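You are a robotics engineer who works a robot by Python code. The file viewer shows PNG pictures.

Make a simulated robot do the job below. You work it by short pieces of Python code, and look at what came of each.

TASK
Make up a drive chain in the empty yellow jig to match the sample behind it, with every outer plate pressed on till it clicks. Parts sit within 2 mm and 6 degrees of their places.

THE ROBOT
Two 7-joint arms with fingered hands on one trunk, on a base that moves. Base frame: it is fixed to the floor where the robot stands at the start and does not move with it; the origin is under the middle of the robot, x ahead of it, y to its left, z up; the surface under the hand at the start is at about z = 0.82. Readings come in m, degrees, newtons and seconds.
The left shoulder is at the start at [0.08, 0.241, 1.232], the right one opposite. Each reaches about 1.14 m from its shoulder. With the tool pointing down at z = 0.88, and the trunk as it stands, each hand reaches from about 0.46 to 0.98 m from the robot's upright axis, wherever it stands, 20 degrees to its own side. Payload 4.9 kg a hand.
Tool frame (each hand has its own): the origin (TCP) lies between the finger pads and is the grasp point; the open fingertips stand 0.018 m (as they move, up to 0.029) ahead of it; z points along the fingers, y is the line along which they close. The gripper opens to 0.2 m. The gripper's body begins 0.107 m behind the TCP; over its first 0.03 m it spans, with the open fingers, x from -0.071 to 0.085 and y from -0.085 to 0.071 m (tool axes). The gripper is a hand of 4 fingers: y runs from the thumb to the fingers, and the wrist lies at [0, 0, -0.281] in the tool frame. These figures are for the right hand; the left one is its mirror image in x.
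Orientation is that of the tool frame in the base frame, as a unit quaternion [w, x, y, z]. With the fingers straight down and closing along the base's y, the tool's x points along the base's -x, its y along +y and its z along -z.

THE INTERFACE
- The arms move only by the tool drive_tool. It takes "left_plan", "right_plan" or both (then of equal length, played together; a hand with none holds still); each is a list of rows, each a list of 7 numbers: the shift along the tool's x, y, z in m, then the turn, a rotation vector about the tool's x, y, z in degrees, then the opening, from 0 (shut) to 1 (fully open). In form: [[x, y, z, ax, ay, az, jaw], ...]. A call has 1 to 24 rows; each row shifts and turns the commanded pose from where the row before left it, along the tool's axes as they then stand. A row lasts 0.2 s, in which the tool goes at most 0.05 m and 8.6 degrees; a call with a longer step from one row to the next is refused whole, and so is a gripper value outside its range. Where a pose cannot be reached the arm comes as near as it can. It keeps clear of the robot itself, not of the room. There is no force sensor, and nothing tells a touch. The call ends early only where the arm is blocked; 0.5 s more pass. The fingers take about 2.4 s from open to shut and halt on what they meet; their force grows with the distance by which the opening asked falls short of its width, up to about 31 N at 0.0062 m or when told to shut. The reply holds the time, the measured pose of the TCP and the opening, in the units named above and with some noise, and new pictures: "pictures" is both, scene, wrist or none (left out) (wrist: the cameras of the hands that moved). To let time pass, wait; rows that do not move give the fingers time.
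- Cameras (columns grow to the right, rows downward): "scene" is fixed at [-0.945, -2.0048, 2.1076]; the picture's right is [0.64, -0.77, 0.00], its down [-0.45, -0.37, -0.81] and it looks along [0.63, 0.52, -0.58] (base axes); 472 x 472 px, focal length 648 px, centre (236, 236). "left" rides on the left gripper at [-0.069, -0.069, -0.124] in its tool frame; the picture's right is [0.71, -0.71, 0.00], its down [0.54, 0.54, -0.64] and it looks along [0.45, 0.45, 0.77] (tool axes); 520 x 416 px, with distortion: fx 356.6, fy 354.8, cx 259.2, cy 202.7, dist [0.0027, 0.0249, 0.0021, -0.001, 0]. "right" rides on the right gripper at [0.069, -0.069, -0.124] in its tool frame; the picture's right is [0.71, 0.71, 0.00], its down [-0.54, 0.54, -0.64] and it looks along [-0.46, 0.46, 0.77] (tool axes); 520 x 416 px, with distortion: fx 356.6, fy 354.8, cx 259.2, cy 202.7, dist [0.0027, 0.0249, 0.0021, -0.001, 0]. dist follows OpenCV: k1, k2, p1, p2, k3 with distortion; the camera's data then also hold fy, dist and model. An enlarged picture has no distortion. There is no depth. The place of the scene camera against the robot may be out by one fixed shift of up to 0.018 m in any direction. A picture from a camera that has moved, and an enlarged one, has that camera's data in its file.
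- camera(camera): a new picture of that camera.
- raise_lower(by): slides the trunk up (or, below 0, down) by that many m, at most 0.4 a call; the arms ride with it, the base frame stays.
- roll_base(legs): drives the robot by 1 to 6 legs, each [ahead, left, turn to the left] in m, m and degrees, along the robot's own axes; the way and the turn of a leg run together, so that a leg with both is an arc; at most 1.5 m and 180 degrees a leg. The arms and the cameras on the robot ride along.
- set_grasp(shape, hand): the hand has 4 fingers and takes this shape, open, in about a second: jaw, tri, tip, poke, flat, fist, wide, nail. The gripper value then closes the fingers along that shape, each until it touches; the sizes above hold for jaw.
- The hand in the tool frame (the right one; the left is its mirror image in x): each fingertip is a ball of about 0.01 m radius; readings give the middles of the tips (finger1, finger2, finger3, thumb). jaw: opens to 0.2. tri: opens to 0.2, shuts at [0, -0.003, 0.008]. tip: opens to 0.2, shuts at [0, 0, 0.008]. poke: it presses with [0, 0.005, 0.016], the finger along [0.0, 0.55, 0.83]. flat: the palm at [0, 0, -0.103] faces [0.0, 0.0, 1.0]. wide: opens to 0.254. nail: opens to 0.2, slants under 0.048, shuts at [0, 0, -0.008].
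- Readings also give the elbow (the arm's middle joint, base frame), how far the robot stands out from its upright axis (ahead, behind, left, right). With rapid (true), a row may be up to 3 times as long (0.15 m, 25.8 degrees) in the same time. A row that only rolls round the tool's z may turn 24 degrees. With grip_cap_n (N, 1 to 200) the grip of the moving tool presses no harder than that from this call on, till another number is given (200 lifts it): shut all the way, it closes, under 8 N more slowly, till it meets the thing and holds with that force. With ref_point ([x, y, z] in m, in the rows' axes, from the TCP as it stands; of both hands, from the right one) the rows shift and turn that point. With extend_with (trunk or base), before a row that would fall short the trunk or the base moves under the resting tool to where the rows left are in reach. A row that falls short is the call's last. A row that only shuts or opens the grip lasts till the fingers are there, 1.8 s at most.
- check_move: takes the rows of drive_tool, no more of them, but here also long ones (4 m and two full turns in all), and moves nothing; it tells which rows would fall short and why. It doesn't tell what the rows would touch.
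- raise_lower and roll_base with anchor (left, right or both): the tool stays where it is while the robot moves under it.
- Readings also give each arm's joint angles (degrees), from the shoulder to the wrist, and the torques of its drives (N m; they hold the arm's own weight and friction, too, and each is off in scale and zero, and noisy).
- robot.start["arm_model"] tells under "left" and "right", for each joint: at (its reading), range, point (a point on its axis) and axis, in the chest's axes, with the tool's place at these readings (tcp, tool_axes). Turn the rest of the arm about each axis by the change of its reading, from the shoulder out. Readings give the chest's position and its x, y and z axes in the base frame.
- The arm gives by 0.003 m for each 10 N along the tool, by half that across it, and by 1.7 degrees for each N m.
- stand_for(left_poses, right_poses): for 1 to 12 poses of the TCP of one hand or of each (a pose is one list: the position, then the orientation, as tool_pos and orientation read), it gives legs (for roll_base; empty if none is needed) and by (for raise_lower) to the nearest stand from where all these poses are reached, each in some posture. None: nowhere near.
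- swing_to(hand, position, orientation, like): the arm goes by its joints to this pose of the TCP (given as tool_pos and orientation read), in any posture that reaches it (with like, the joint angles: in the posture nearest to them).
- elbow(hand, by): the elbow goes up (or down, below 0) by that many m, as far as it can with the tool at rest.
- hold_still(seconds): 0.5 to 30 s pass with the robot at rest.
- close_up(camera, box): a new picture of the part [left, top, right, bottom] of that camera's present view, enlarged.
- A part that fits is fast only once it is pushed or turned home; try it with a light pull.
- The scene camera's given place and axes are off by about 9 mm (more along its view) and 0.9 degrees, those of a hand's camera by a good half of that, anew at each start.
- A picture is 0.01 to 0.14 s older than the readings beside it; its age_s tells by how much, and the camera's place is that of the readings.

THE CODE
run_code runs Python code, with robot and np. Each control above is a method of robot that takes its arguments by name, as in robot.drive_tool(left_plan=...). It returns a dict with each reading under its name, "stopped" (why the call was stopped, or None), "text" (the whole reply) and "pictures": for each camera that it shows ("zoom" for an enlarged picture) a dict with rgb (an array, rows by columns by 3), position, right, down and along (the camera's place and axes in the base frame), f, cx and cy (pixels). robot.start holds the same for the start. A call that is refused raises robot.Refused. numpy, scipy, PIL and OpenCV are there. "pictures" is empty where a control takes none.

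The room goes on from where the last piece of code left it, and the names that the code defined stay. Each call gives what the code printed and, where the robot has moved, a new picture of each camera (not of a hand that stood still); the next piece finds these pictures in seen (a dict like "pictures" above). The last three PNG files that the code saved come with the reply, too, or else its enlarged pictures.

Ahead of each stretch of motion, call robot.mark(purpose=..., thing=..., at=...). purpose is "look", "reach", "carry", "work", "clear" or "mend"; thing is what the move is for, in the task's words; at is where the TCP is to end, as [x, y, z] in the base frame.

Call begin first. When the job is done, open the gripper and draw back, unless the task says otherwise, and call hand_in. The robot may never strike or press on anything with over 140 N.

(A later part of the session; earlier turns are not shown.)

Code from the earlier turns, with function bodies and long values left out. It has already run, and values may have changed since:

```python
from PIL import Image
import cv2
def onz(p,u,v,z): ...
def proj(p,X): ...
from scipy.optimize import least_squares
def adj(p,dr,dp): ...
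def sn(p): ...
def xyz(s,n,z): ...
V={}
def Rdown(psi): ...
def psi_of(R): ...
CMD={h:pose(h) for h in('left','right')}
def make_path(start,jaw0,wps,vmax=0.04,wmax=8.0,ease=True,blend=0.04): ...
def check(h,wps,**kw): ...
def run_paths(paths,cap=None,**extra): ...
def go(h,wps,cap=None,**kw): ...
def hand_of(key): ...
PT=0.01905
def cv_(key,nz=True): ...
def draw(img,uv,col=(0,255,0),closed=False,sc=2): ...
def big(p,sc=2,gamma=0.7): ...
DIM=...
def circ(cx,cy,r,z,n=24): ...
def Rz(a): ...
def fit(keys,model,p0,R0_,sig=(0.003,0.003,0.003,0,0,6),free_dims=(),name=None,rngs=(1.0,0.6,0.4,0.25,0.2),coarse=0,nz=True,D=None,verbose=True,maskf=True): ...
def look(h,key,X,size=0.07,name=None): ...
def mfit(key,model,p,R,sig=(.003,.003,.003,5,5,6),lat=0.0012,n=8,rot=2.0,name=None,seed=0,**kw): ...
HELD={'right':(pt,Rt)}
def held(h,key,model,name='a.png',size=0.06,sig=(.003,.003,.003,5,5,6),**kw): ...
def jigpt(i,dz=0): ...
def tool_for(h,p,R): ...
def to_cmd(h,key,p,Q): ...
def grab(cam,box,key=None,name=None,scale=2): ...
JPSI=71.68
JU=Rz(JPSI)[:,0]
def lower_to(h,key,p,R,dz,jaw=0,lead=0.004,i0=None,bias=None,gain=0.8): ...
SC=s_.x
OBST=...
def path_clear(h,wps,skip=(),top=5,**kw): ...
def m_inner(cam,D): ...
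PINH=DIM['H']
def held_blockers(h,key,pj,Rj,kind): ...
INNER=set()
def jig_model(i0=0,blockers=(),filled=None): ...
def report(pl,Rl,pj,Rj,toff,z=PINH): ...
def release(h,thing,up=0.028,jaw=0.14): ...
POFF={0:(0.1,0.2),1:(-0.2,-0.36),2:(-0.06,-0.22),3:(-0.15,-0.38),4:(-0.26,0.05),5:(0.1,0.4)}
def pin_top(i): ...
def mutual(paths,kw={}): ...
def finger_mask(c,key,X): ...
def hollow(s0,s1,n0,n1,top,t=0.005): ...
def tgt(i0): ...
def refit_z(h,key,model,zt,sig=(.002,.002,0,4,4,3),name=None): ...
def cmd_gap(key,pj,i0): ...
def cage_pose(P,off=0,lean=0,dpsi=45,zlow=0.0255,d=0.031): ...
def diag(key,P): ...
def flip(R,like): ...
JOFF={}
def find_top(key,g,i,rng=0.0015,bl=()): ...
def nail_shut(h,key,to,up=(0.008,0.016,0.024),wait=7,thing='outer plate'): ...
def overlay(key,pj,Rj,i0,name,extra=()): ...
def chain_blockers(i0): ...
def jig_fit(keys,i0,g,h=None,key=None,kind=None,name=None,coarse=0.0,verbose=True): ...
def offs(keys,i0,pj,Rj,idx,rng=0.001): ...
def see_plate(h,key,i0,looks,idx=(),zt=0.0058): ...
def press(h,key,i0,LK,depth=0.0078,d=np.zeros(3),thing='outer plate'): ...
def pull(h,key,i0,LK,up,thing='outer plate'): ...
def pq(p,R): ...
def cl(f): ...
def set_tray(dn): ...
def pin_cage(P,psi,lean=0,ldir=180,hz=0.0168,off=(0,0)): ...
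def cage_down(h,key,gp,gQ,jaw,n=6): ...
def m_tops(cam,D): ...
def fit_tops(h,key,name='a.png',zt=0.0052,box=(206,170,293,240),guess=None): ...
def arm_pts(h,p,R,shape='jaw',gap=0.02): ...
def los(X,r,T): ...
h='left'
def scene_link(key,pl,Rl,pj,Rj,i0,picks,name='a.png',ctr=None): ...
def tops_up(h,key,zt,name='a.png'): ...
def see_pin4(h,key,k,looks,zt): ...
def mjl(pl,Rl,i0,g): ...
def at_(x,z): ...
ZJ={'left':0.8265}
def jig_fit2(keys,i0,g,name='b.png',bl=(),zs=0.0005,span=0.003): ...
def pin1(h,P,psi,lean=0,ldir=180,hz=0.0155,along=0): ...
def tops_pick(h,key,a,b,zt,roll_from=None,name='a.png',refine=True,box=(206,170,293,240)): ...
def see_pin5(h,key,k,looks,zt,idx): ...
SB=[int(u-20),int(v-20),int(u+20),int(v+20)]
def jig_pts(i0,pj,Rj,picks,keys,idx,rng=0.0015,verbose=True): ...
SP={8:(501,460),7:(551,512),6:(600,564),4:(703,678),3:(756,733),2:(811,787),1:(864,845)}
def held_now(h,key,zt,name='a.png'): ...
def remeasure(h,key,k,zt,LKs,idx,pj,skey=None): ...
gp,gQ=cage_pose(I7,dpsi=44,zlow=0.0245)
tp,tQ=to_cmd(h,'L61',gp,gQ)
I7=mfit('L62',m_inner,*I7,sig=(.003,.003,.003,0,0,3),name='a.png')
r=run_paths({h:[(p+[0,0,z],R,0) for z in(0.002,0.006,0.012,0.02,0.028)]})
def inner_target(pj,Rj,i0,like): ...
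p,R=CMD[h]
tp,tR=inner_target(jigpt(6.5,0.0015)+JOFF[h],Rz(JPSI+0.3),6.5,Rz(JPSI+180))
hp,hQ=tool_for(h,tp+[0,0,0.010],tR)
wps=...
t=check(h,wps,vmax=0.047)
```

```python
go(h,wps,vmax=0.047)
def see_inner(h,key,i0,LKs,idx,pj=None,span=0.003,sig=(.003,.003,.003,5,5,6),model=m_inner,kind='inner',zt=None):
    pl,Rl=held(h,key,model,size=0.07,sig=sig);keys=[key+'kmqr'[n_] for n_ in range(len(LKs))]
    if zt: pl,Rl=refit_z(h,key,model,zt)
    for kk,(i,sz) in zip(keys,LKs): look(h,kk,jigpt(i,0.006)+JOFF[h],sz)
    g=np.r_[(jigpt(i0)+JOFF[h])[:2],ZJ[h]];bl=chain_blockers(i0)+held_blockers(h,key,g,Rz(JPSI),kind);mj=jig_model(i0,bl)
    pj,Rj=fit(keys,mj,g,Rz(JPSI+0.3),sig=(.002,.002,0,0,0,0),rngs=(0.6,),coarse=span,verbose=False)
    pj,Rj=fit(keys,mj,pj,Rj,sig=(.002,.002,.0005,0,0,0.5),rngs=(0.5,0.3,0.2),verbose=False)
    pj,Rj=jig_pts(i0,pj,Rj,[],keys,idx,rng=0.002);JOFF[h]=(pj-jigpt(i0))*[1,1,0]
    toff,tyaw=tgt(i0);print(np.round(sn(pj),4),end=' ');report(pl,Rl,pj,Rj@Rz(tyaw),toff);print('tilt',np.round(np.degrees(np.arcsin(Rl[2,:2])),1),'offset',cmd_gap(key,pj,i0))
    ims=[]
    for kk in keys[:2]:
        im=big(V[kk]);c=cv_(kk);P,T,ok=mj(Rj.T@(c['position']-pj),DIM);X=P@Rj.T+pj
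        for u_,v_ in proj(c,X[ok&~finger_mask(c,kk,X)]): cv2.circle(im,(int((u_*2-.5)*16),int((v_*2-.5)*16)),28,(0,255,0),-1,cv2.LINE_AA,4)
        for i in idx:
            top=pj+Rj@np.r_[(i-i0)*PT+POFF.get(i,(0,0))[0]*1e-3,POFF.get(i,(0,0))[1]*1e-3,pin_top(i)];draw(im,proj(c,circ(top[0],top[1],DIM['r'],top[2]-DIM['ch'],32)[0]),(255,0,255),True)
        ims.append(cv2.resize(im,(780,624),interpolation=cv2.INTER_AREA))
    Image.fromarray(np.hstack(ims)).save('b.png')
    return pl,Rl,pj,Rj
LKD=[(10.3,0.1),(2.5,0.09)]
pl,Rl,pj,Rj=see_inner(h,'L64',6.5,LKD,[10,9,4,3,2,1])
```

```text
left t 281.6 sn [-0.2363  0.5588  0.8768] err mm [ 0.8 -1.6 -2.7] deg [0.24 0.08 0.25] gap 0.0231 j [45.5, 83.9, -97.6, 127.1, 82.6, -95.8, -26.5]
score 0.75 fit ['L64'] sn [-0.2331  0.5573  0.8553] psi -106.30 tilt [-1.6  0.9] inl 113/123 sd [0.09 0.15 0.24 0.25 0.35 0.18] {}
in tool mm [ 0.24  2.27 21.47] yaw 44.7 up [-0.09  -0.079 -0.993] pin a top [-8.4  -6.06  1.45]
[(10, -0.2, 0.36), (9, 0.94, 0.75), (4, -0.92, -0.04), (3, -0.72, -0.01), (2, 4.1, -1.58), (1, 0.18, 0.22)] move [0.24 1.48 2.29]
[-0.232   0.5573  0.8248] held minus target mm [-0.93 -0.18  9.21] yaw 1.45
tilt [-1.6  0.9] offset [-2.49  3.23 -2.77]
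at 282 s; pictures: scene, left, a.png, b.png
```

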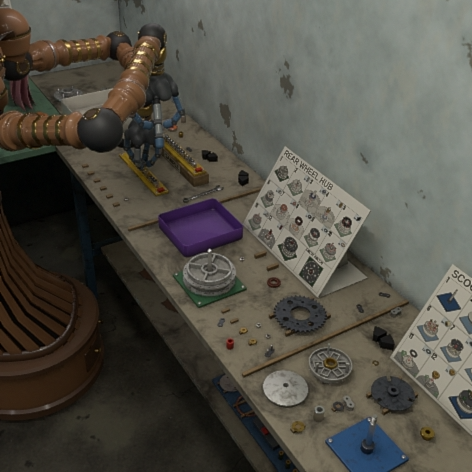

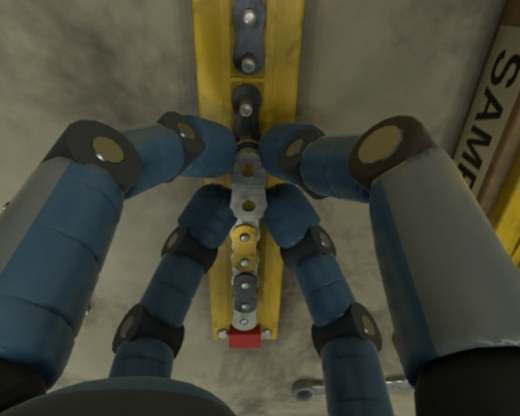

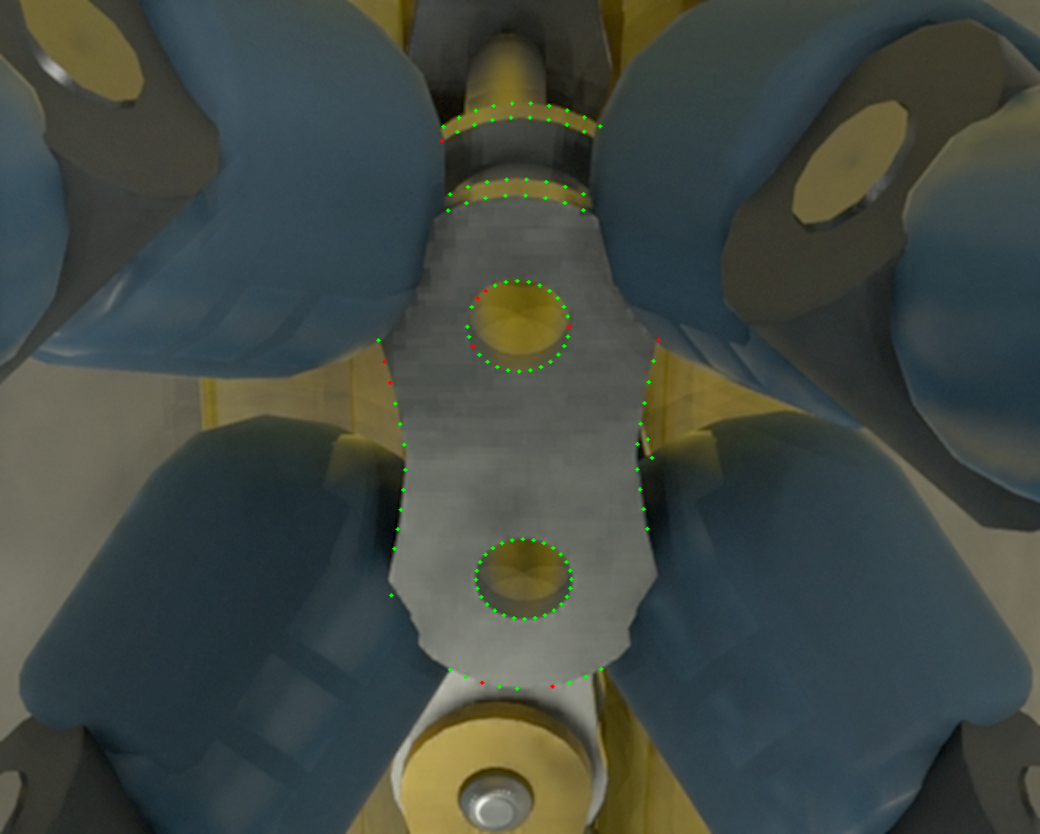

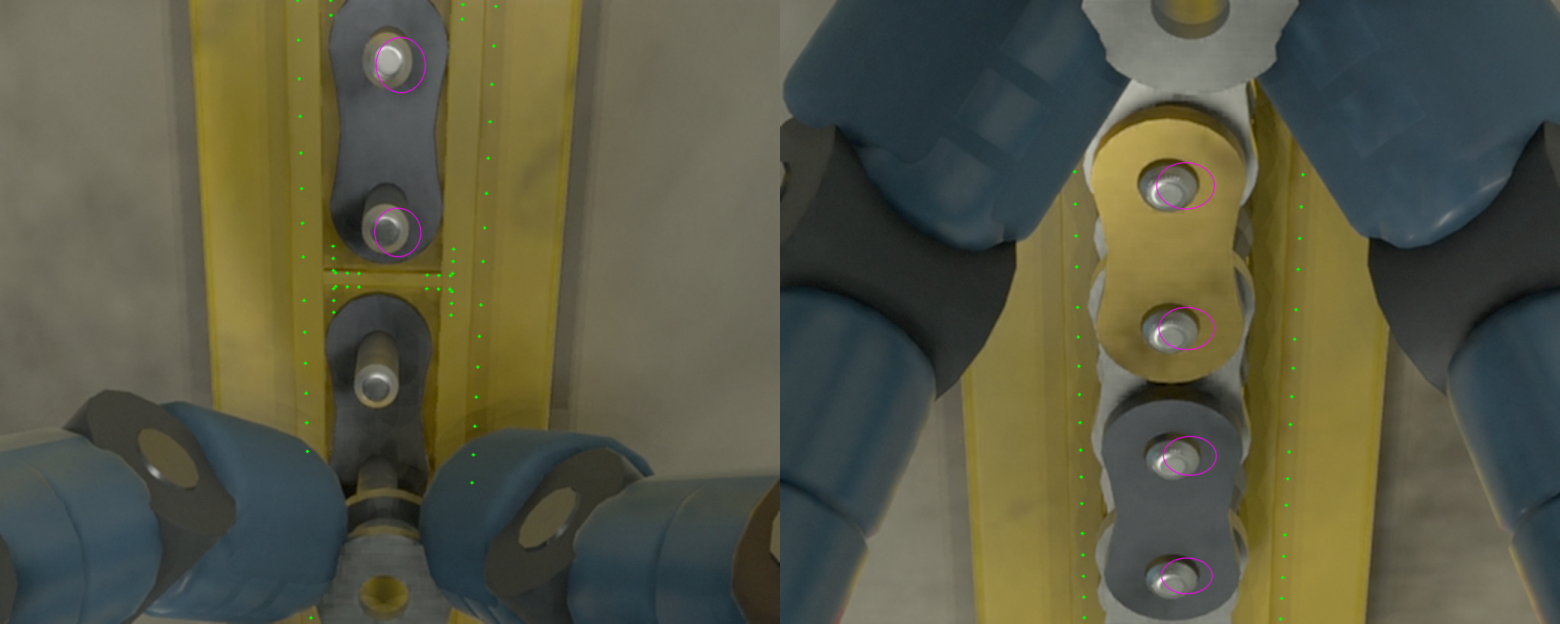

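```python
def jig_pts(i0,pj,Rj,picks,keys,idx,rng=0.0015,verbose=True,lat=0.15,yaw=0.08,zs=0.0008):
    obs=[(cv_(k),np.array(uv)/2,np.array(X)-[i0*PT,0,0],sg,'p') for k,uv,X,sg in picks]
    for i in idx:
        L=np.r_[(i-i0)*PT+POFF.get(i,(0,0))[0]*1e-3,POFF.get(i,(0,0))[1]*1e-3,0]
        for k in keys:
            p,sc=find_top(k,pj+Rj@L,i,rng)
            if p is not None: obs.append((cv_(k),proj(cv_(k),p+[0,0,pin_top(i)])[0],L+[0,0,pin_top(i)],0.1 if i in(0,13) else 0.2,i));break
    def res(x,raw=False):
        R=Rz(x[3])@Rj;out=[]
        for c,uv,L,sg,_ in obs:
            X=pj+x[:3]*1e-3+R@L;e=R.T@(onz(c,uv[0],uv[1],X[2])-X)*1e3;out+=list(e[:2]/(1 if raw else sg))
        return np.array(out) if raw else np.r_[out,(pj[2]+x[2]*1e-3-ZJ[hand_of(keys[0])])/zs,(Rj[:,1]@x[:3])/lat,x[3]/yaw]
    s=least_squares(res,np.zeros(4),loss='soft_l1');s=least_squares(res,s.x,loss='cauchy');x=s.x
    if verbose: print([(o[4],*np.round(e,2).tolist()) for o,e in zip(obs,res(x,True).reshape(-1,2))],'move',np.round(Rj.T@x[:3],2))
    jig_pts.res={o[4]:e for o,e in zip(obs,res(x,True).reshape(-1,2))}
    return pj+x[:3]*1e-3,Rz(x[3])@Rj
def locate(h,key,keys,i0,idx,kind,span=0.003,g=None):
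    g=np.r_[(jigpt(i0)+JOFF[h])[:2],ZJ[h]] if g is None else g
    pj,Rj=jig_pts(i0,g,Rz(JPSI+0.3),[],keys,idx,rng=span,verbose=False,lat=10,yaw=0.5,zs=0.0005)
    pj,Rj=jig_pts(i0,pj,Rj,[],keys,idx,rng=0.001,verbose=False,lat=10,yaw=0.5,zs=0.001)
    mj=jig_model(i0,chain_blockers(i0)+(held_blockers(h,key,pj,Rj,kind) if kind else []))
    p2,R2=fit(keys,mj,pj,Rj,sig=(.001,.001,.001,0,0,0.5),rngs=(0.4,0.3,0.2),verbose=False);print('edges minus pins',np.round(Rj.T@(p2-pj)*1e3,2),'%.2f'%(psi_of(R2)-psi_of(Rj)))
    pj,Rj=jig_pts(i0,pj+Rj[:,1]*((p2-pj)@Rj[:,1]),R2,[],keys,idx,rng=0.001,lat=0.12,yaw=0.1,zs=0.0012);JOFF[h]=(pj-jigpt(i0))*[1,1,0]
    ims=[]
    for kk in keys[:2]:
        im=big(V[kk]);c=cv_(kk);P,T,ok=mj(Rj.T@(c['position']-pj),DIM);X=P@Rj.T+pj
        for u_,v_ in proj(c,X[ok&~finger_mask(c,kk,X)]): cv2.circle(im,(int((u_*2-.5)*16),int((v_*2-.5)*16)),28,(0,255,0),-1,cv2.LINE_AA,4)
        for i in idx:
            top=pj+Rj@np.r_[(i-i0)*PT+POFF.get(i,(0,0))[0]*1e-3,POFF.get(i,(0,0))[1]*1e-3,pin_top(i)];draw(im,proj(c,circ(top[0],top[1],DIM['r'],top[2]-DIM['ch'],32)[0]),(255,0,255),True)
        ims.append(cv2.resize(im,(780,624),interpolation=cv2.INTER_AREA))
    Image.fromarray(np.hstack(ims)).save('b.png');return pj,Rj
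def see_inner(h,key,i0,LKs,idx,span=0.003,sig=(.003,.003,.003,5,5,6),model=m_inner,kind='inner',zt=None):
    pl,Rl=held(h,key,model,size=0.07 if kind=='inner' else 0.06,sig=sig);keys=[key+'kmqr'[n_] for n_ in range(len(LKs))]
    if zt: pl,Rl=refit_z(h,key,model,zt)
    for kk,(i,sz) in zip(keys,LKs): look(h,kk,jigpt(i,0.01)+JOFF[h],sz)
    pj,Rj=locate(h,key,keys,i0,idx,kind,span)
    toff,tyaw=tgt(i0);print(np.round(sn(pj),4),end=' ');report(pl,Rl,pj,Rj@Rz(tyaw),toff);print('tilt',np.round(np.degrees(np.arcsin(Rl[2,:2])),1),'offset',cmd_gap(key,pj,i0))
    return pl,Rl,pj,Rj
JOFF[h]=xyz(0.0022,-0.0035,0)
LKD=[(9.5,0.09),(2.7,0.08)];IDXD=[10,9,8,4,3,2,1]
pl,Rl,pj,Rj=see_inner(h,'L64',6.5,LKD,IDXD)
```

```text
score 0.75 fit ['L64'] sn [-0.2331  0.5573  0.8554] psi -106.31 tilt [-1.6  0.8] inl 114/123 sd [0.08 0.17 0.25 0.25 0.33 0.18] {}
in tool mm [ 0.21  2.26 21.43] yaw 44.7 up [-0.089 -0.08  -0.993] pin a top [-8.41 -6.09  1.41]
edges minus pins [-0.36 -0.16 -1.2 ] 0.10
[(10, -0.06, 0.05), (9, 0.01, -0.01), (8, 0.06, -0.01), (4, 0.78, -0.02), (3, -0.08, 0.07), (2, 0.01, 0.14)] move [-0.01  0.09 -0.04]
[-0.2314  0.5557  0.826 ] held minus target mm [-1.51 -1.82  8.03] yaw 1.51
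tilt [-1.6  0.8] offset [-3.08  4.89 -3.99]
at 282 s; pictures: a.png, b.png
```

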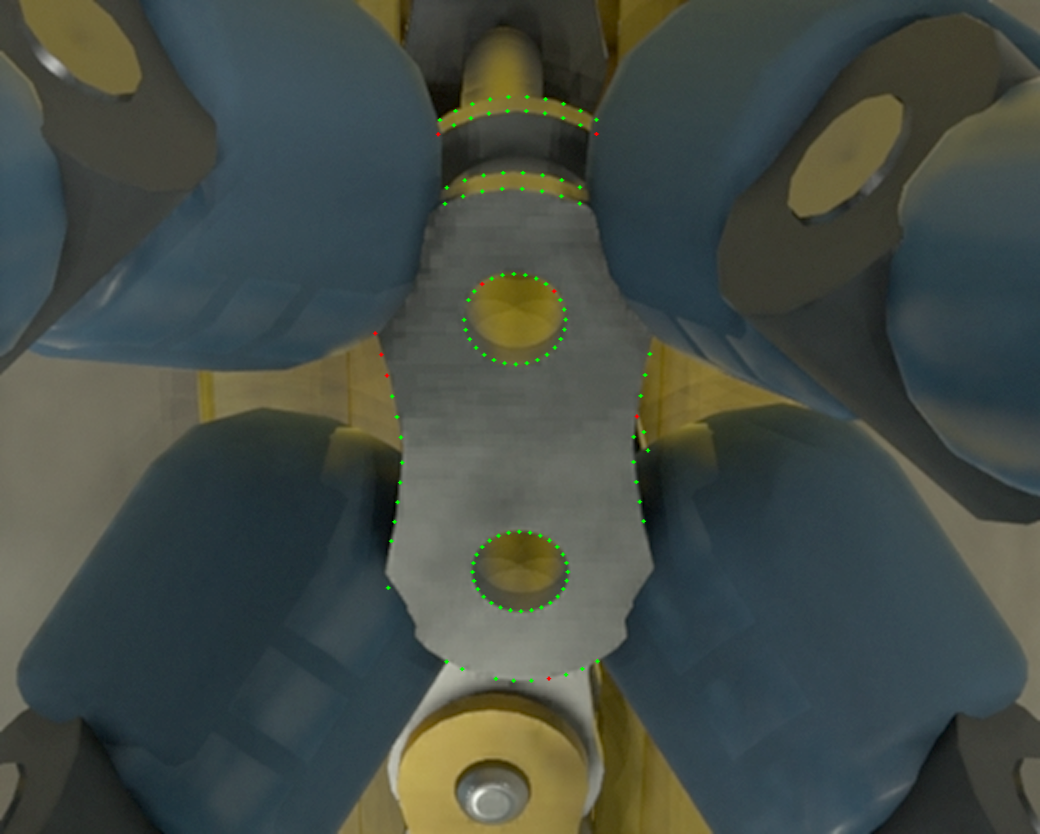

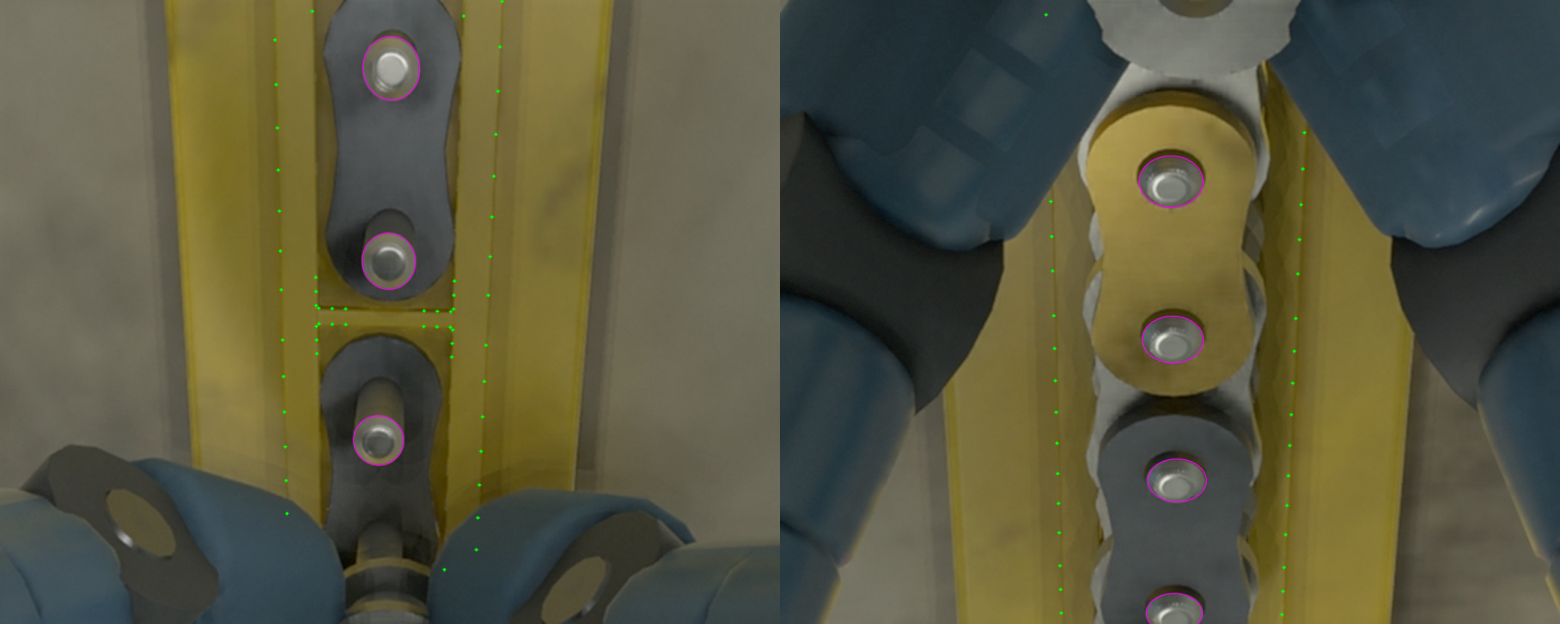

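```python
tp,tR=inner_target(pj,Rj,6.5,Rl)
r=lower_to(h,'L64',tp+xyz(0,0.0007,0),tR,0.001)
pl,Rl,pj,Rj=see_inner(h,'L65',6.5,LKD,IDXD,span=0.002)
def scene_part(key,pl,Rl,pj,Rj,i0,picks,model,name='c.png',pins=()):
    c=dict(adj(V[key],SC[:3],SC[3:6]));top=lambda i:pj+Rj@np.r_[(i-i0)*PT+POFF.get(i,(0,0))[0]*1e-3,POFF.get(i,(0,0))[1]*1e-3,pin_top(i)]
    d=np.array([np.array(uv)/2-proj(c,top(i))[0] for i,uv in picks.items()]);m=d.mean(0);c['cx']+=m[0];c['cy']+=m[1]
    sc=4;im=cv2.resize(V[key]['rgb'],None,fx=sc,fy=sc,interpolation=cv2.INTER_CUBIC);im=np.ascontiguousarray((255*(im/255.)**0.7).astype(np.uint8))
    def dots(X,col):
        for u,v in proj(c,X): cv2.circle(im,(int((u*sc-.5)*16),int((v*sc-.5)*16)),20,col,-1,cv2.LINE_AA,4)
    P,T,ok=model(Rl.T@(c['position']-pl),DIM);dots(P[ok]@Rl.T+pl,(0,255,0))
    for i in list(picks)+list(pins): t_=top(i);dots(circ(t_[0],t_[1],DIM['r'],t_[2]-DIM['ch'],24)[0],(255,0,255))
    u,v=(proj(c,pj+[0,0,0.02]-JU*0.012)[0]*sc).astype(int);Image.fromarray(im[max(v-420,0):v+420,max(u-420,0):u+420]).save(name);return c
SPs={i:SP[i] for i in(4,3,2)}
grab('scene',SB,'S_d');scene_part('S_d',pl,Rl,pj,Rj,6.5,SPs,m_inner,pins=(5,6,7));
```

```text
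left t 282.6 sn [-0.2339  0.5592  0.8714] err mm [ 2.1 -1.7 -1.1] deg [ 0.02 -0.29  0.18] gap 0.0228 j [46.9, 83.2, -98.0, 127.8, 81.4, -94.5, -28.6]
score 0.73 fit ['L65'] sn [-0.2323  0.5563  0.8503] psi -107.95 tilt [-0.6 -0.4] inl 107/119 sd [0.14 0.15 0.22 0.27 0.54 0.2 ] {}
in tool mm [ 0.25  2.42 21.55] yaw 44.8 up [-0.074 -0.084 -0.994] pin a top [-8.04 -6.03  1.43]
edges minus pins [-0.11 -0.12 -0.05] 0.07
[(10, -0.02, 0.03), (9, 0.01, -0.04), (8, 0.0, 0.01), (4, 0.73, 0.19), (3, -0.02, -0.01), (2, -0.03, 0.04)] move [0.03 0.05 0.09]
[-0.2316  0.5558  0.8265] held minus target mm [-0.52 -0.81  2.47] yaw -0.09
tilt [-0.6 -0.4] offset [-3.53  4.93 -2.39]
at 283 s; pictures: scene, left, a.png, b.png, c.png
```

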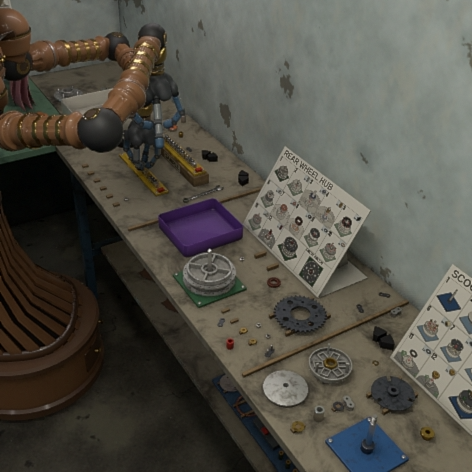

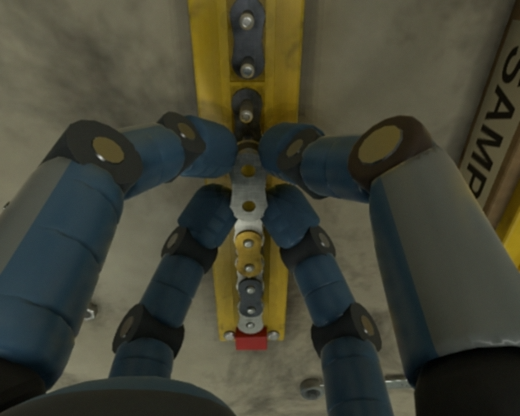

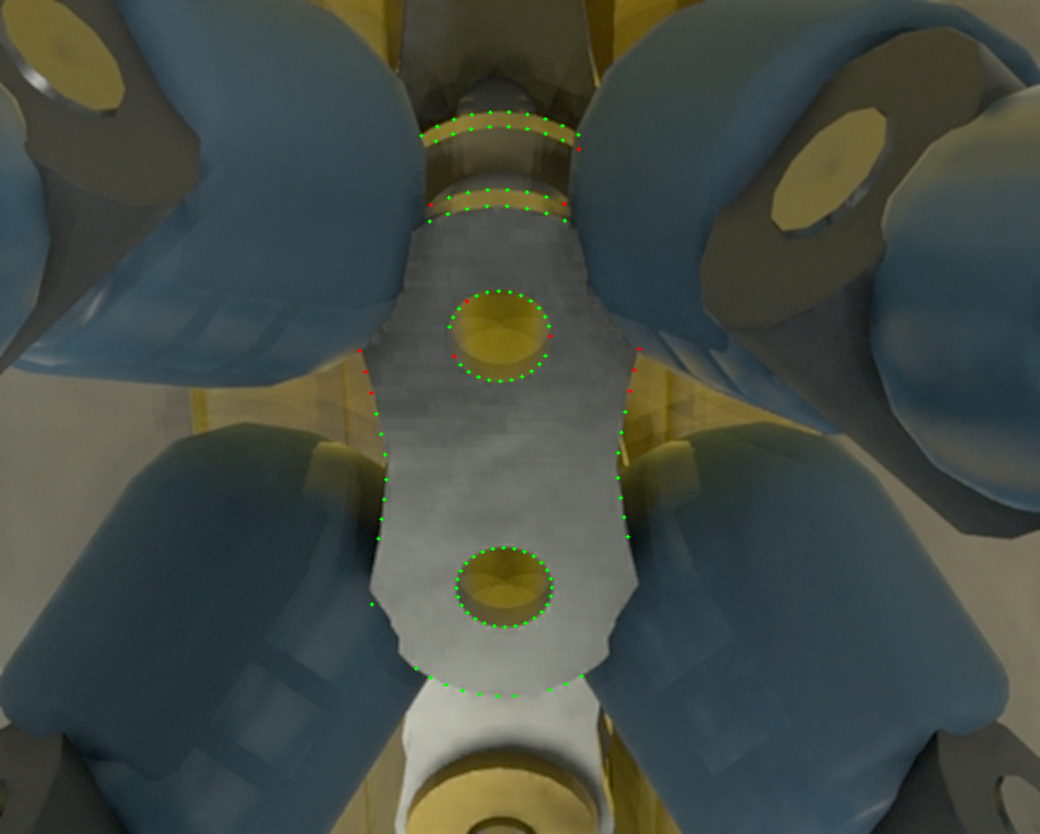

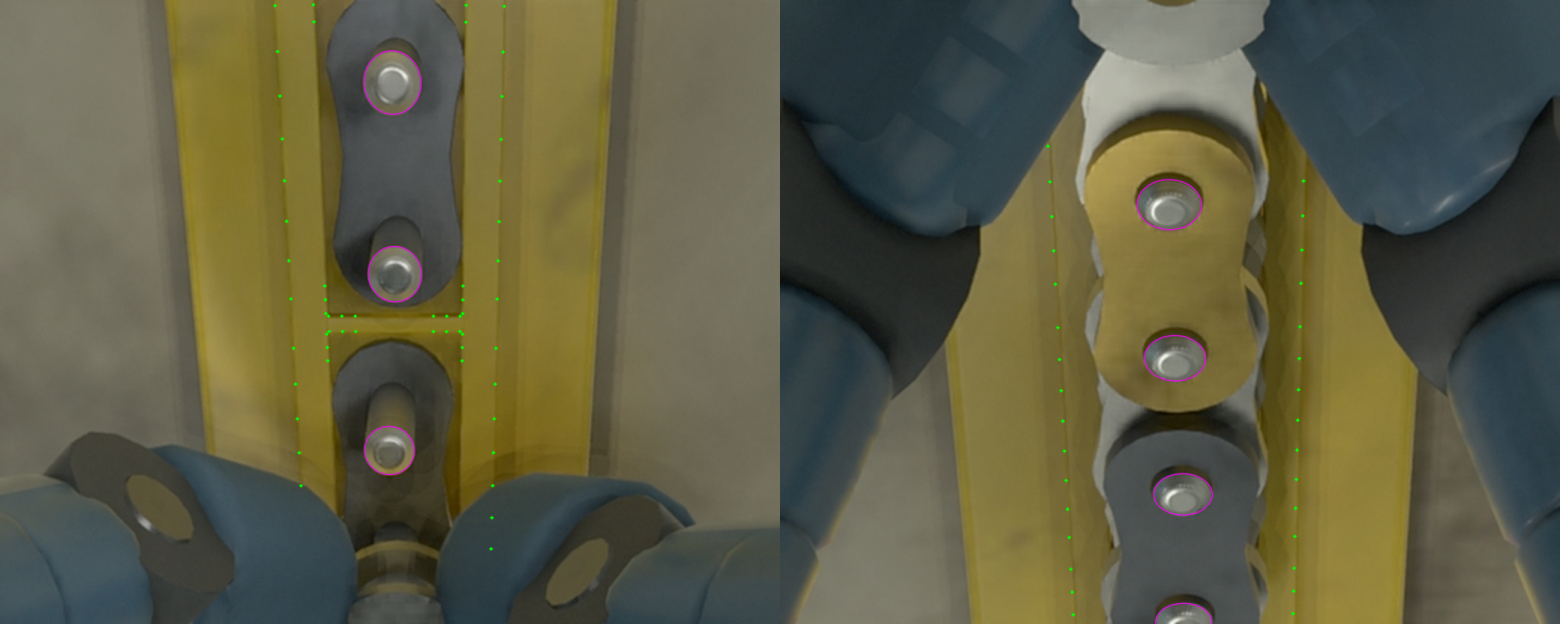

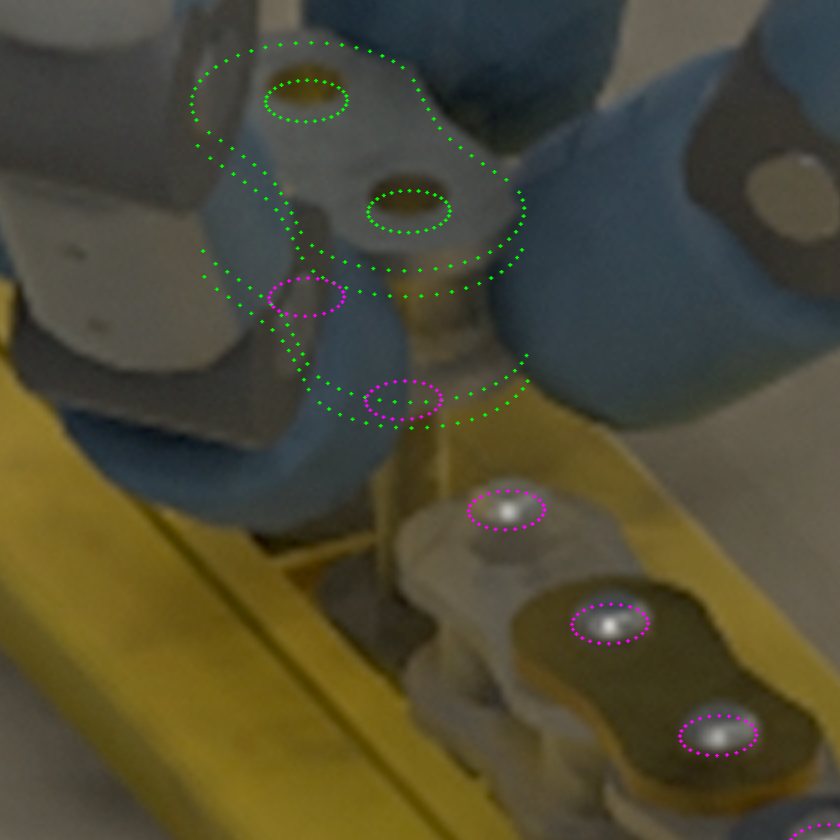

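```python
p,R=CMD[h];d=Rj@[0.0,0.00085,-0.0022]
r=run_paths({h:[(p+d*[1,1,0.4],R,0),(p+d,R,0),(p+d,R,0)]})
pl,Rl,pj,Rj=see_inner(h,'L66',6.5,LKD,IDXD,span=0.002)
grab('scene',SB,'S_d');scene_part('S_d',pl,Rl,pj,Rj,6.5,SPs,m_inner,pins=(5,6,7));
```

```text
left t 283.3 sn [-0.2336  0.5567  0.8697] err mm [ 0.6 -0.9 -0.6] deg [ 0.02 -0.29  0.18] gap 0.0228 j [46.9, 83.1, -98.2, 127.9, 81.2, -94.5, -28.5]
score 0.75 fit ['L66'] sn [-0.2329  0.5545  0.8476] psi -108.01 tilt [-0.6 -0.3] inl 109/118 sd [0.17 0.17 0.25 0.28 0.66 0.2 ] {}
in tool mm [ 0.25  2.39 21.54] yaw 44.8 up [-0.074 -0.082 -0.994] pin a top [-8.04 -6.03  1.41]
edges minus pins [-0.4  -0.12 -1.18] 0.07
[(10, -0.05, 0.03), (9, 0.02, -0.02), (8, -0.0, 0.02), (4, 0.09, -0.01), (3, -0.01, 0.07), (2, -0.03, 0.11)] move [-0.02  0.11 -0.04]
[-0.2325  0.555   0.8257] held minus target mm [-0.23  0.22  0.66] yaw -0.11
tilt [-0.6 -0.3] offset [-3.23  4.72 -2.  ]
at 283 s; pictures: scene, a.png, b.png, c.png
```

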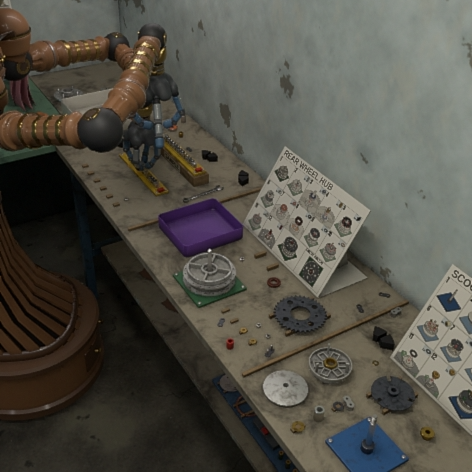

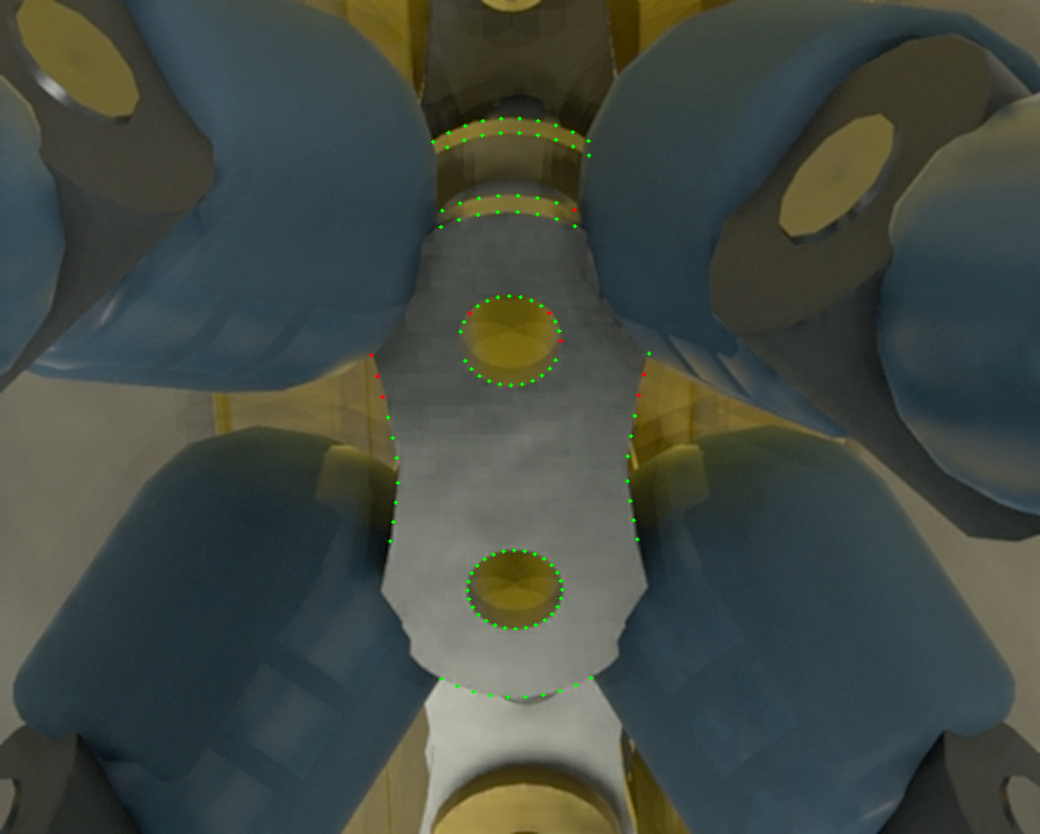

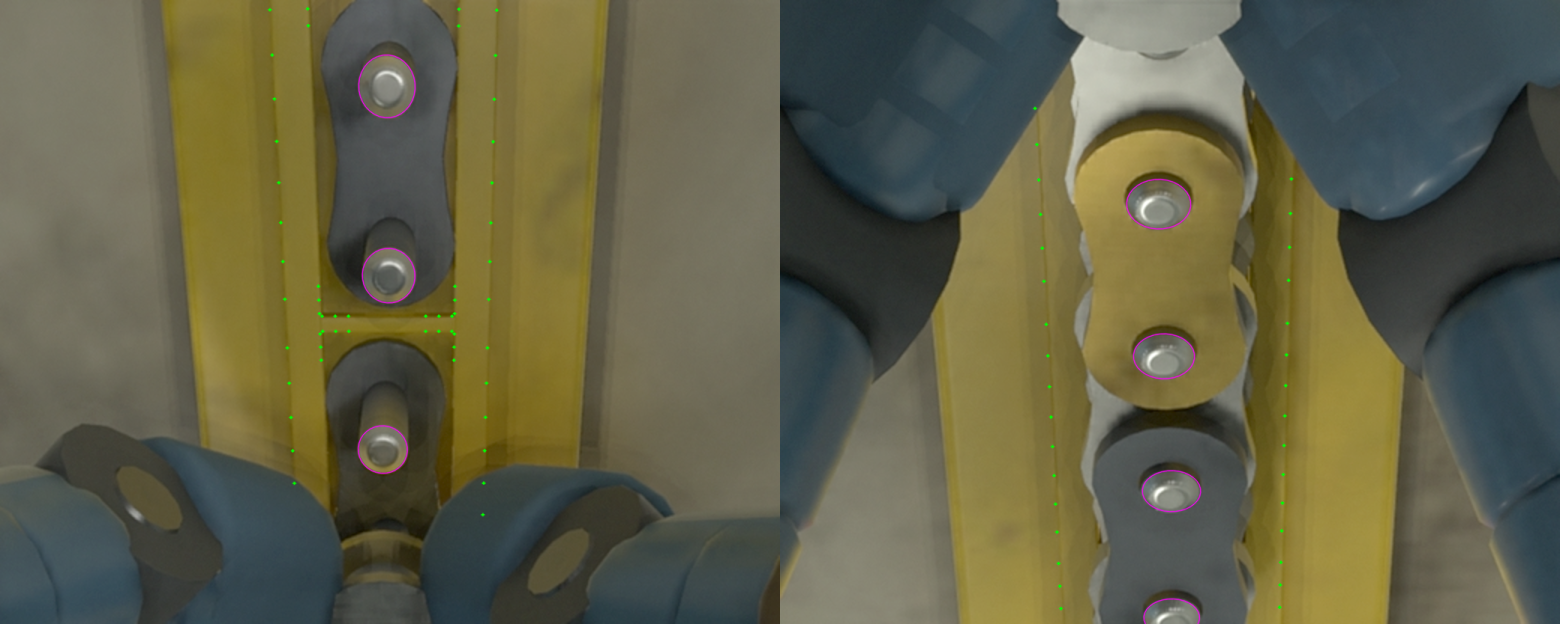

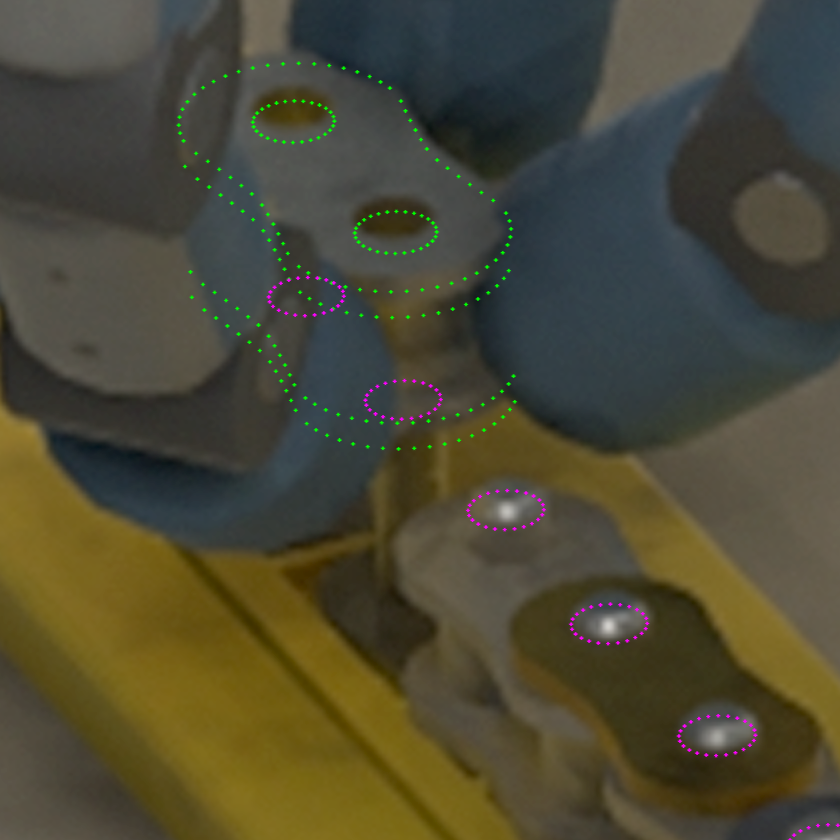

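```python
p,R=CMD[h];d=Rj@[-0.0002,-0.00015,-0.0056]
r=run_paths({h:[(p+d*[1,1,k],R,0) for k in(0.3,0.55,0.8,1)]});print(r[h+'_joint torques'])
pl,Rl,pj,Rj=see_inner(h,'L67',6.5,LKD,IDXD,span=0.002)
grab('scene',SB,'S_d');scene_part('S_d',pl,Rl,pj,Rj,6.5,SPs,m_inner,pins=(5,6,7));
```

```text
left t 284.6 sn [-0.2347  0.5582  0.863 ] err mm [ 1.7 -2.1 -1.7] deg [ 0.02 -0.29  0.18] gap 0.0232 j [46.8, 82.7, -98.8, 127.6, 80.5, -94.2, -28.6]
[-0.18, 24.42, 15.3, 4.14, 0.14, -0.15, -0.04]
score 0.79 fit ['L67'] sn [-0.2328  0.5541  0.8433] psi -108.03 tilt [-1.2 -0.4] inl 123/126 sd [0.16 0.15 0.23 0.26 0.63 0.16] {}
in tool mm [ 0.14  2.31 21.33] yaw 44.9 up [-0.064 -0.075 -0.995] pin a top [-7.94 -5.97  1.06]
edges minus pins [-0.06 -0.13 -0.06] 0.04
[(10, -0.03, 0.06), (9, 0.05, 0.01), (8, -0.01, -0.02), (4, 0.05, 0.02), (3, -0.0, -0.01), (2, -0.05, 0.16)] move [0.02 0.08 0.03]
[-0.2317  0.5547  0.8273] held minus target mm [-0.97  0.31 -5.36] yaw -0.19
tilt [-1.2 -0.4] offset [-3.85  4.53 -2.64]
at 285 s; pictures: scene, left, a.png, b.png, c.png
```

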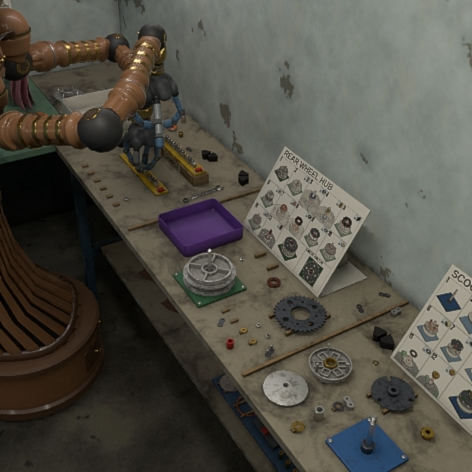

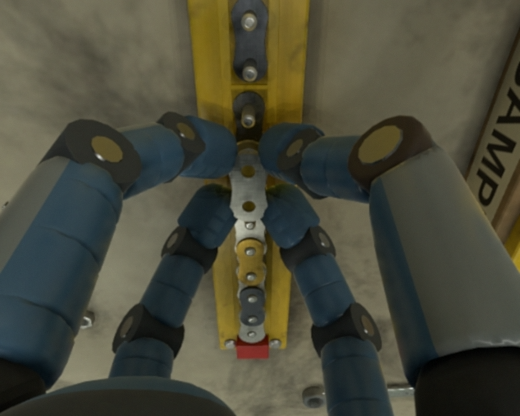

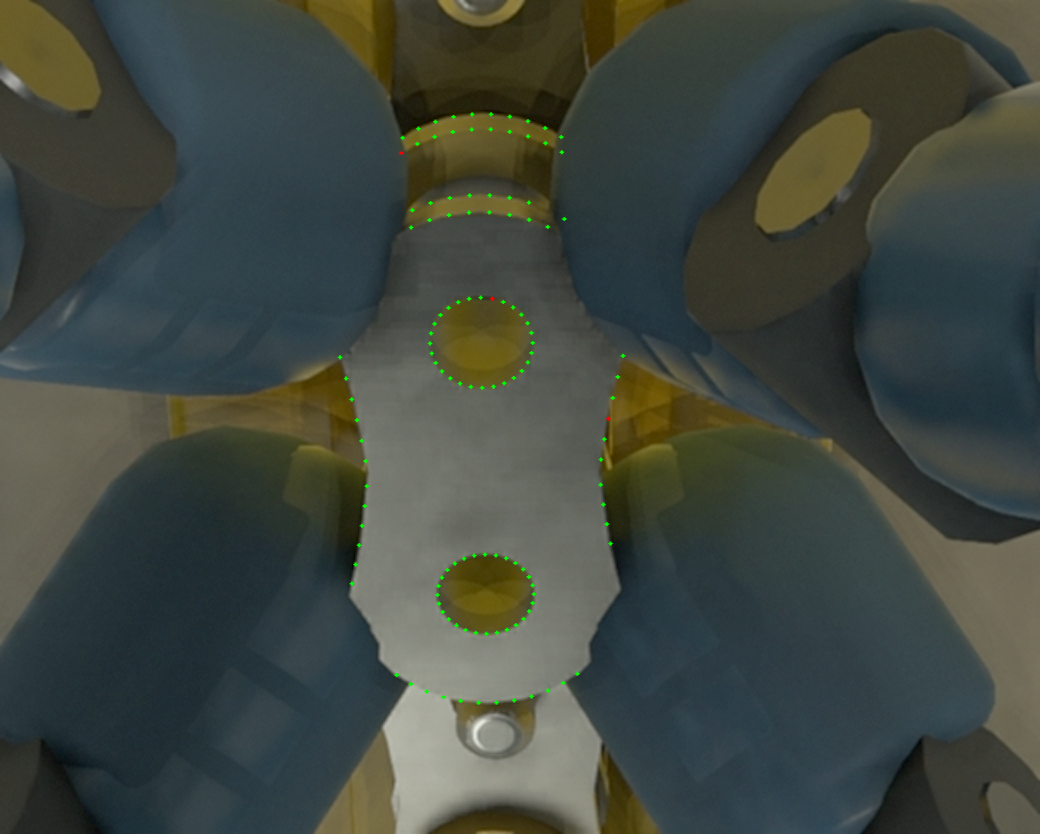

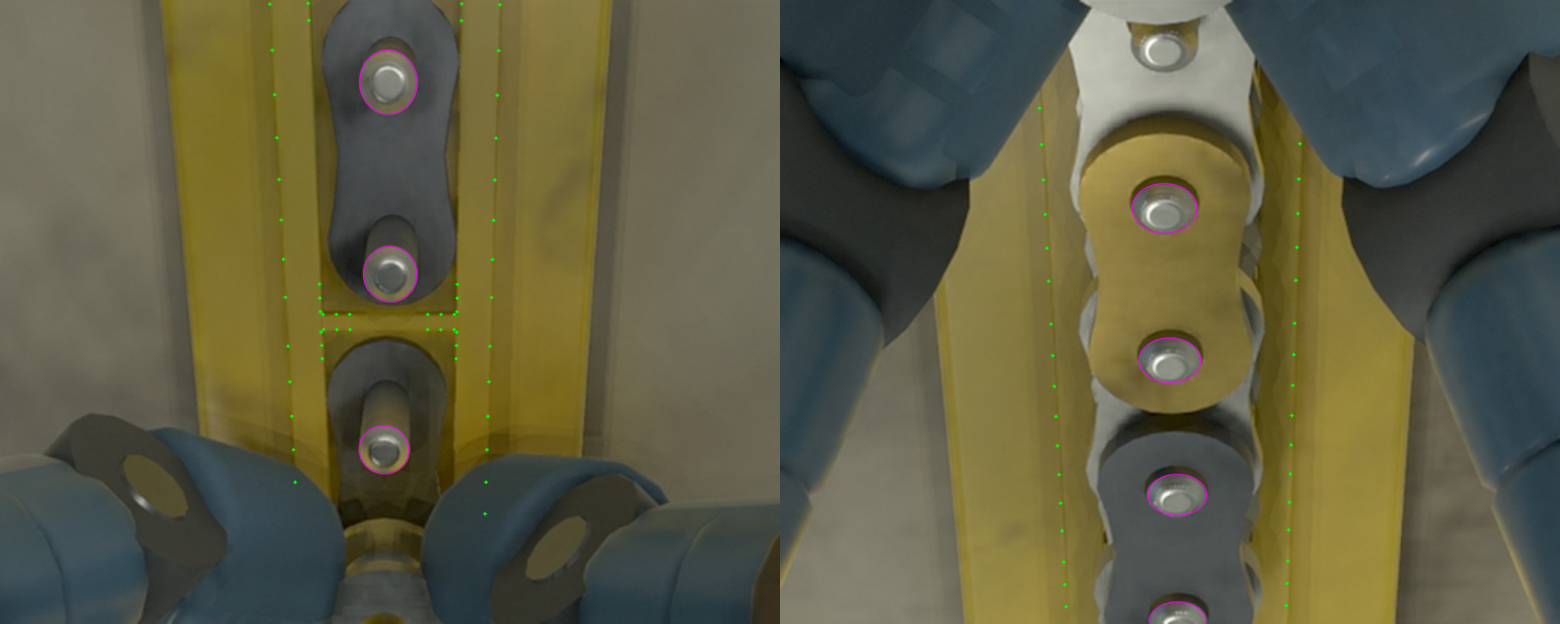

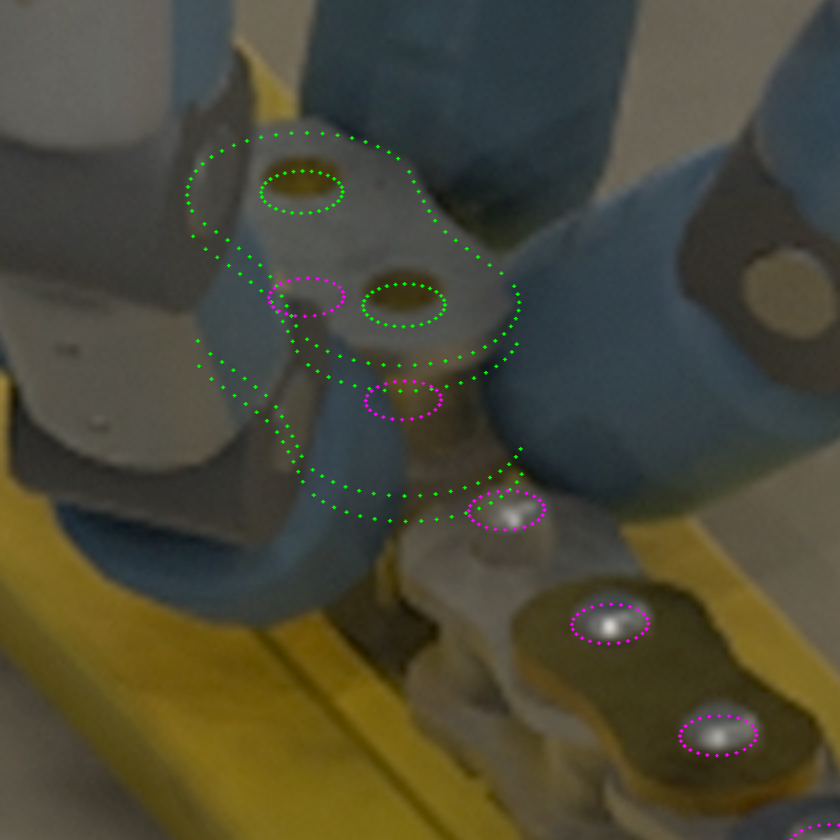

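```python
p,R=CMD[h];d=Rj@[0.0004,-0.0001,-0.0064]
r=run_paths({h:[(p+d*[1,1,k],R,0) for k in(0.33,0.67,1)]});print(r[h+'_joint torques'],r[h+'_fingertips'])
r=release(h,'inner link',up=0.028,jaw=0.19)
INNER.add(3)
def check_in(h,key,i0,LKs,idx,new=()):
    g=np.r_[(jigpt(i0)+JOFF[h])[:2],ZJ[h]];look(h,key,g+[0,0,0.012],0.07);keys=[key+'kmqr'[n_] for n_ in range(len(LKs))]
    for kk,(i,sz) in zip(keys,LKs): look(h,kk,jigpt(i,0.01)+JOFF[h],sz)
    pj,Rj=locate(h,key,keys,i0,idx,None)
    pl,Rl=mfit(key,m_inner,pj+[0,0,0.0024],Rj,name='a.png',coarse=0.001);print('seat',np.round(Rj.T@(pl-pj)*1e3,2),'yaw %.1f'%(psi_of(Rl)-psi_of(Rj)))
    return pj,Rj,offs([key]+keys,i0,pj,Rj,new,rng=0.0012)
pj,Rj,o=check_in(h,'L68',6.5,LKD,[10,9,4,3,2,1],(5,6,7,8))
```

```text
left t 285.6 sn [-0.2327  0.5577  0.8575] err mm [ 1.5 -0.5 -0.8] deg [ 0.02 -0.29  0.18] gap 0.0232 j [47.0, 82.3, -99.4, 127.5, 79.8, -93.9, -28.8]
[-0.21, 23.54, 15.05, 4.21, 0.13, -0.11, -0.08] [[-0.022, 0.0001, 0.007], [-0.0001, 0.0196, 0.0084], [0.0201, -0.0004, 0.0085], [-0.0005, -0.021, 0.0093]]
left t 287.8 sn [-0.2305  0.5573  0.8859] err mm [ 1.8  1.7 -0.4] deg [-0.05 -0.39  0.23] gap 0.0376 j [47.1, 83.8, -96.3, 128.5, 82.9, -95.6, -28.4]
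edges minus pins [-0.07 -0.06  0.09] 0.02
[(10, -0.02, 0.02), (9, -0.02, 0.02), (4, 0.82, 0.0), (3, 0.01, -0.02), (2, -0.02, 0.09)] move [0.03 0.04 0.04]
score 0.70 fit ['L68'] sn [-0.2327  0.555   0.8266] psi 71.94 tilt [-0.1 -0. ] inl 132/154 sd [0.08 0.11 0.21 0.23 0.32 0.14] {}
seat [-0.19  0.46  1.77] yaw 0.1
L68 {6: (0.15, 0.09), 7: (0.21, 0.2), 8: (0.04, 0.4)}
at 288 s; pictures: scene, left, b.png, a.png
```

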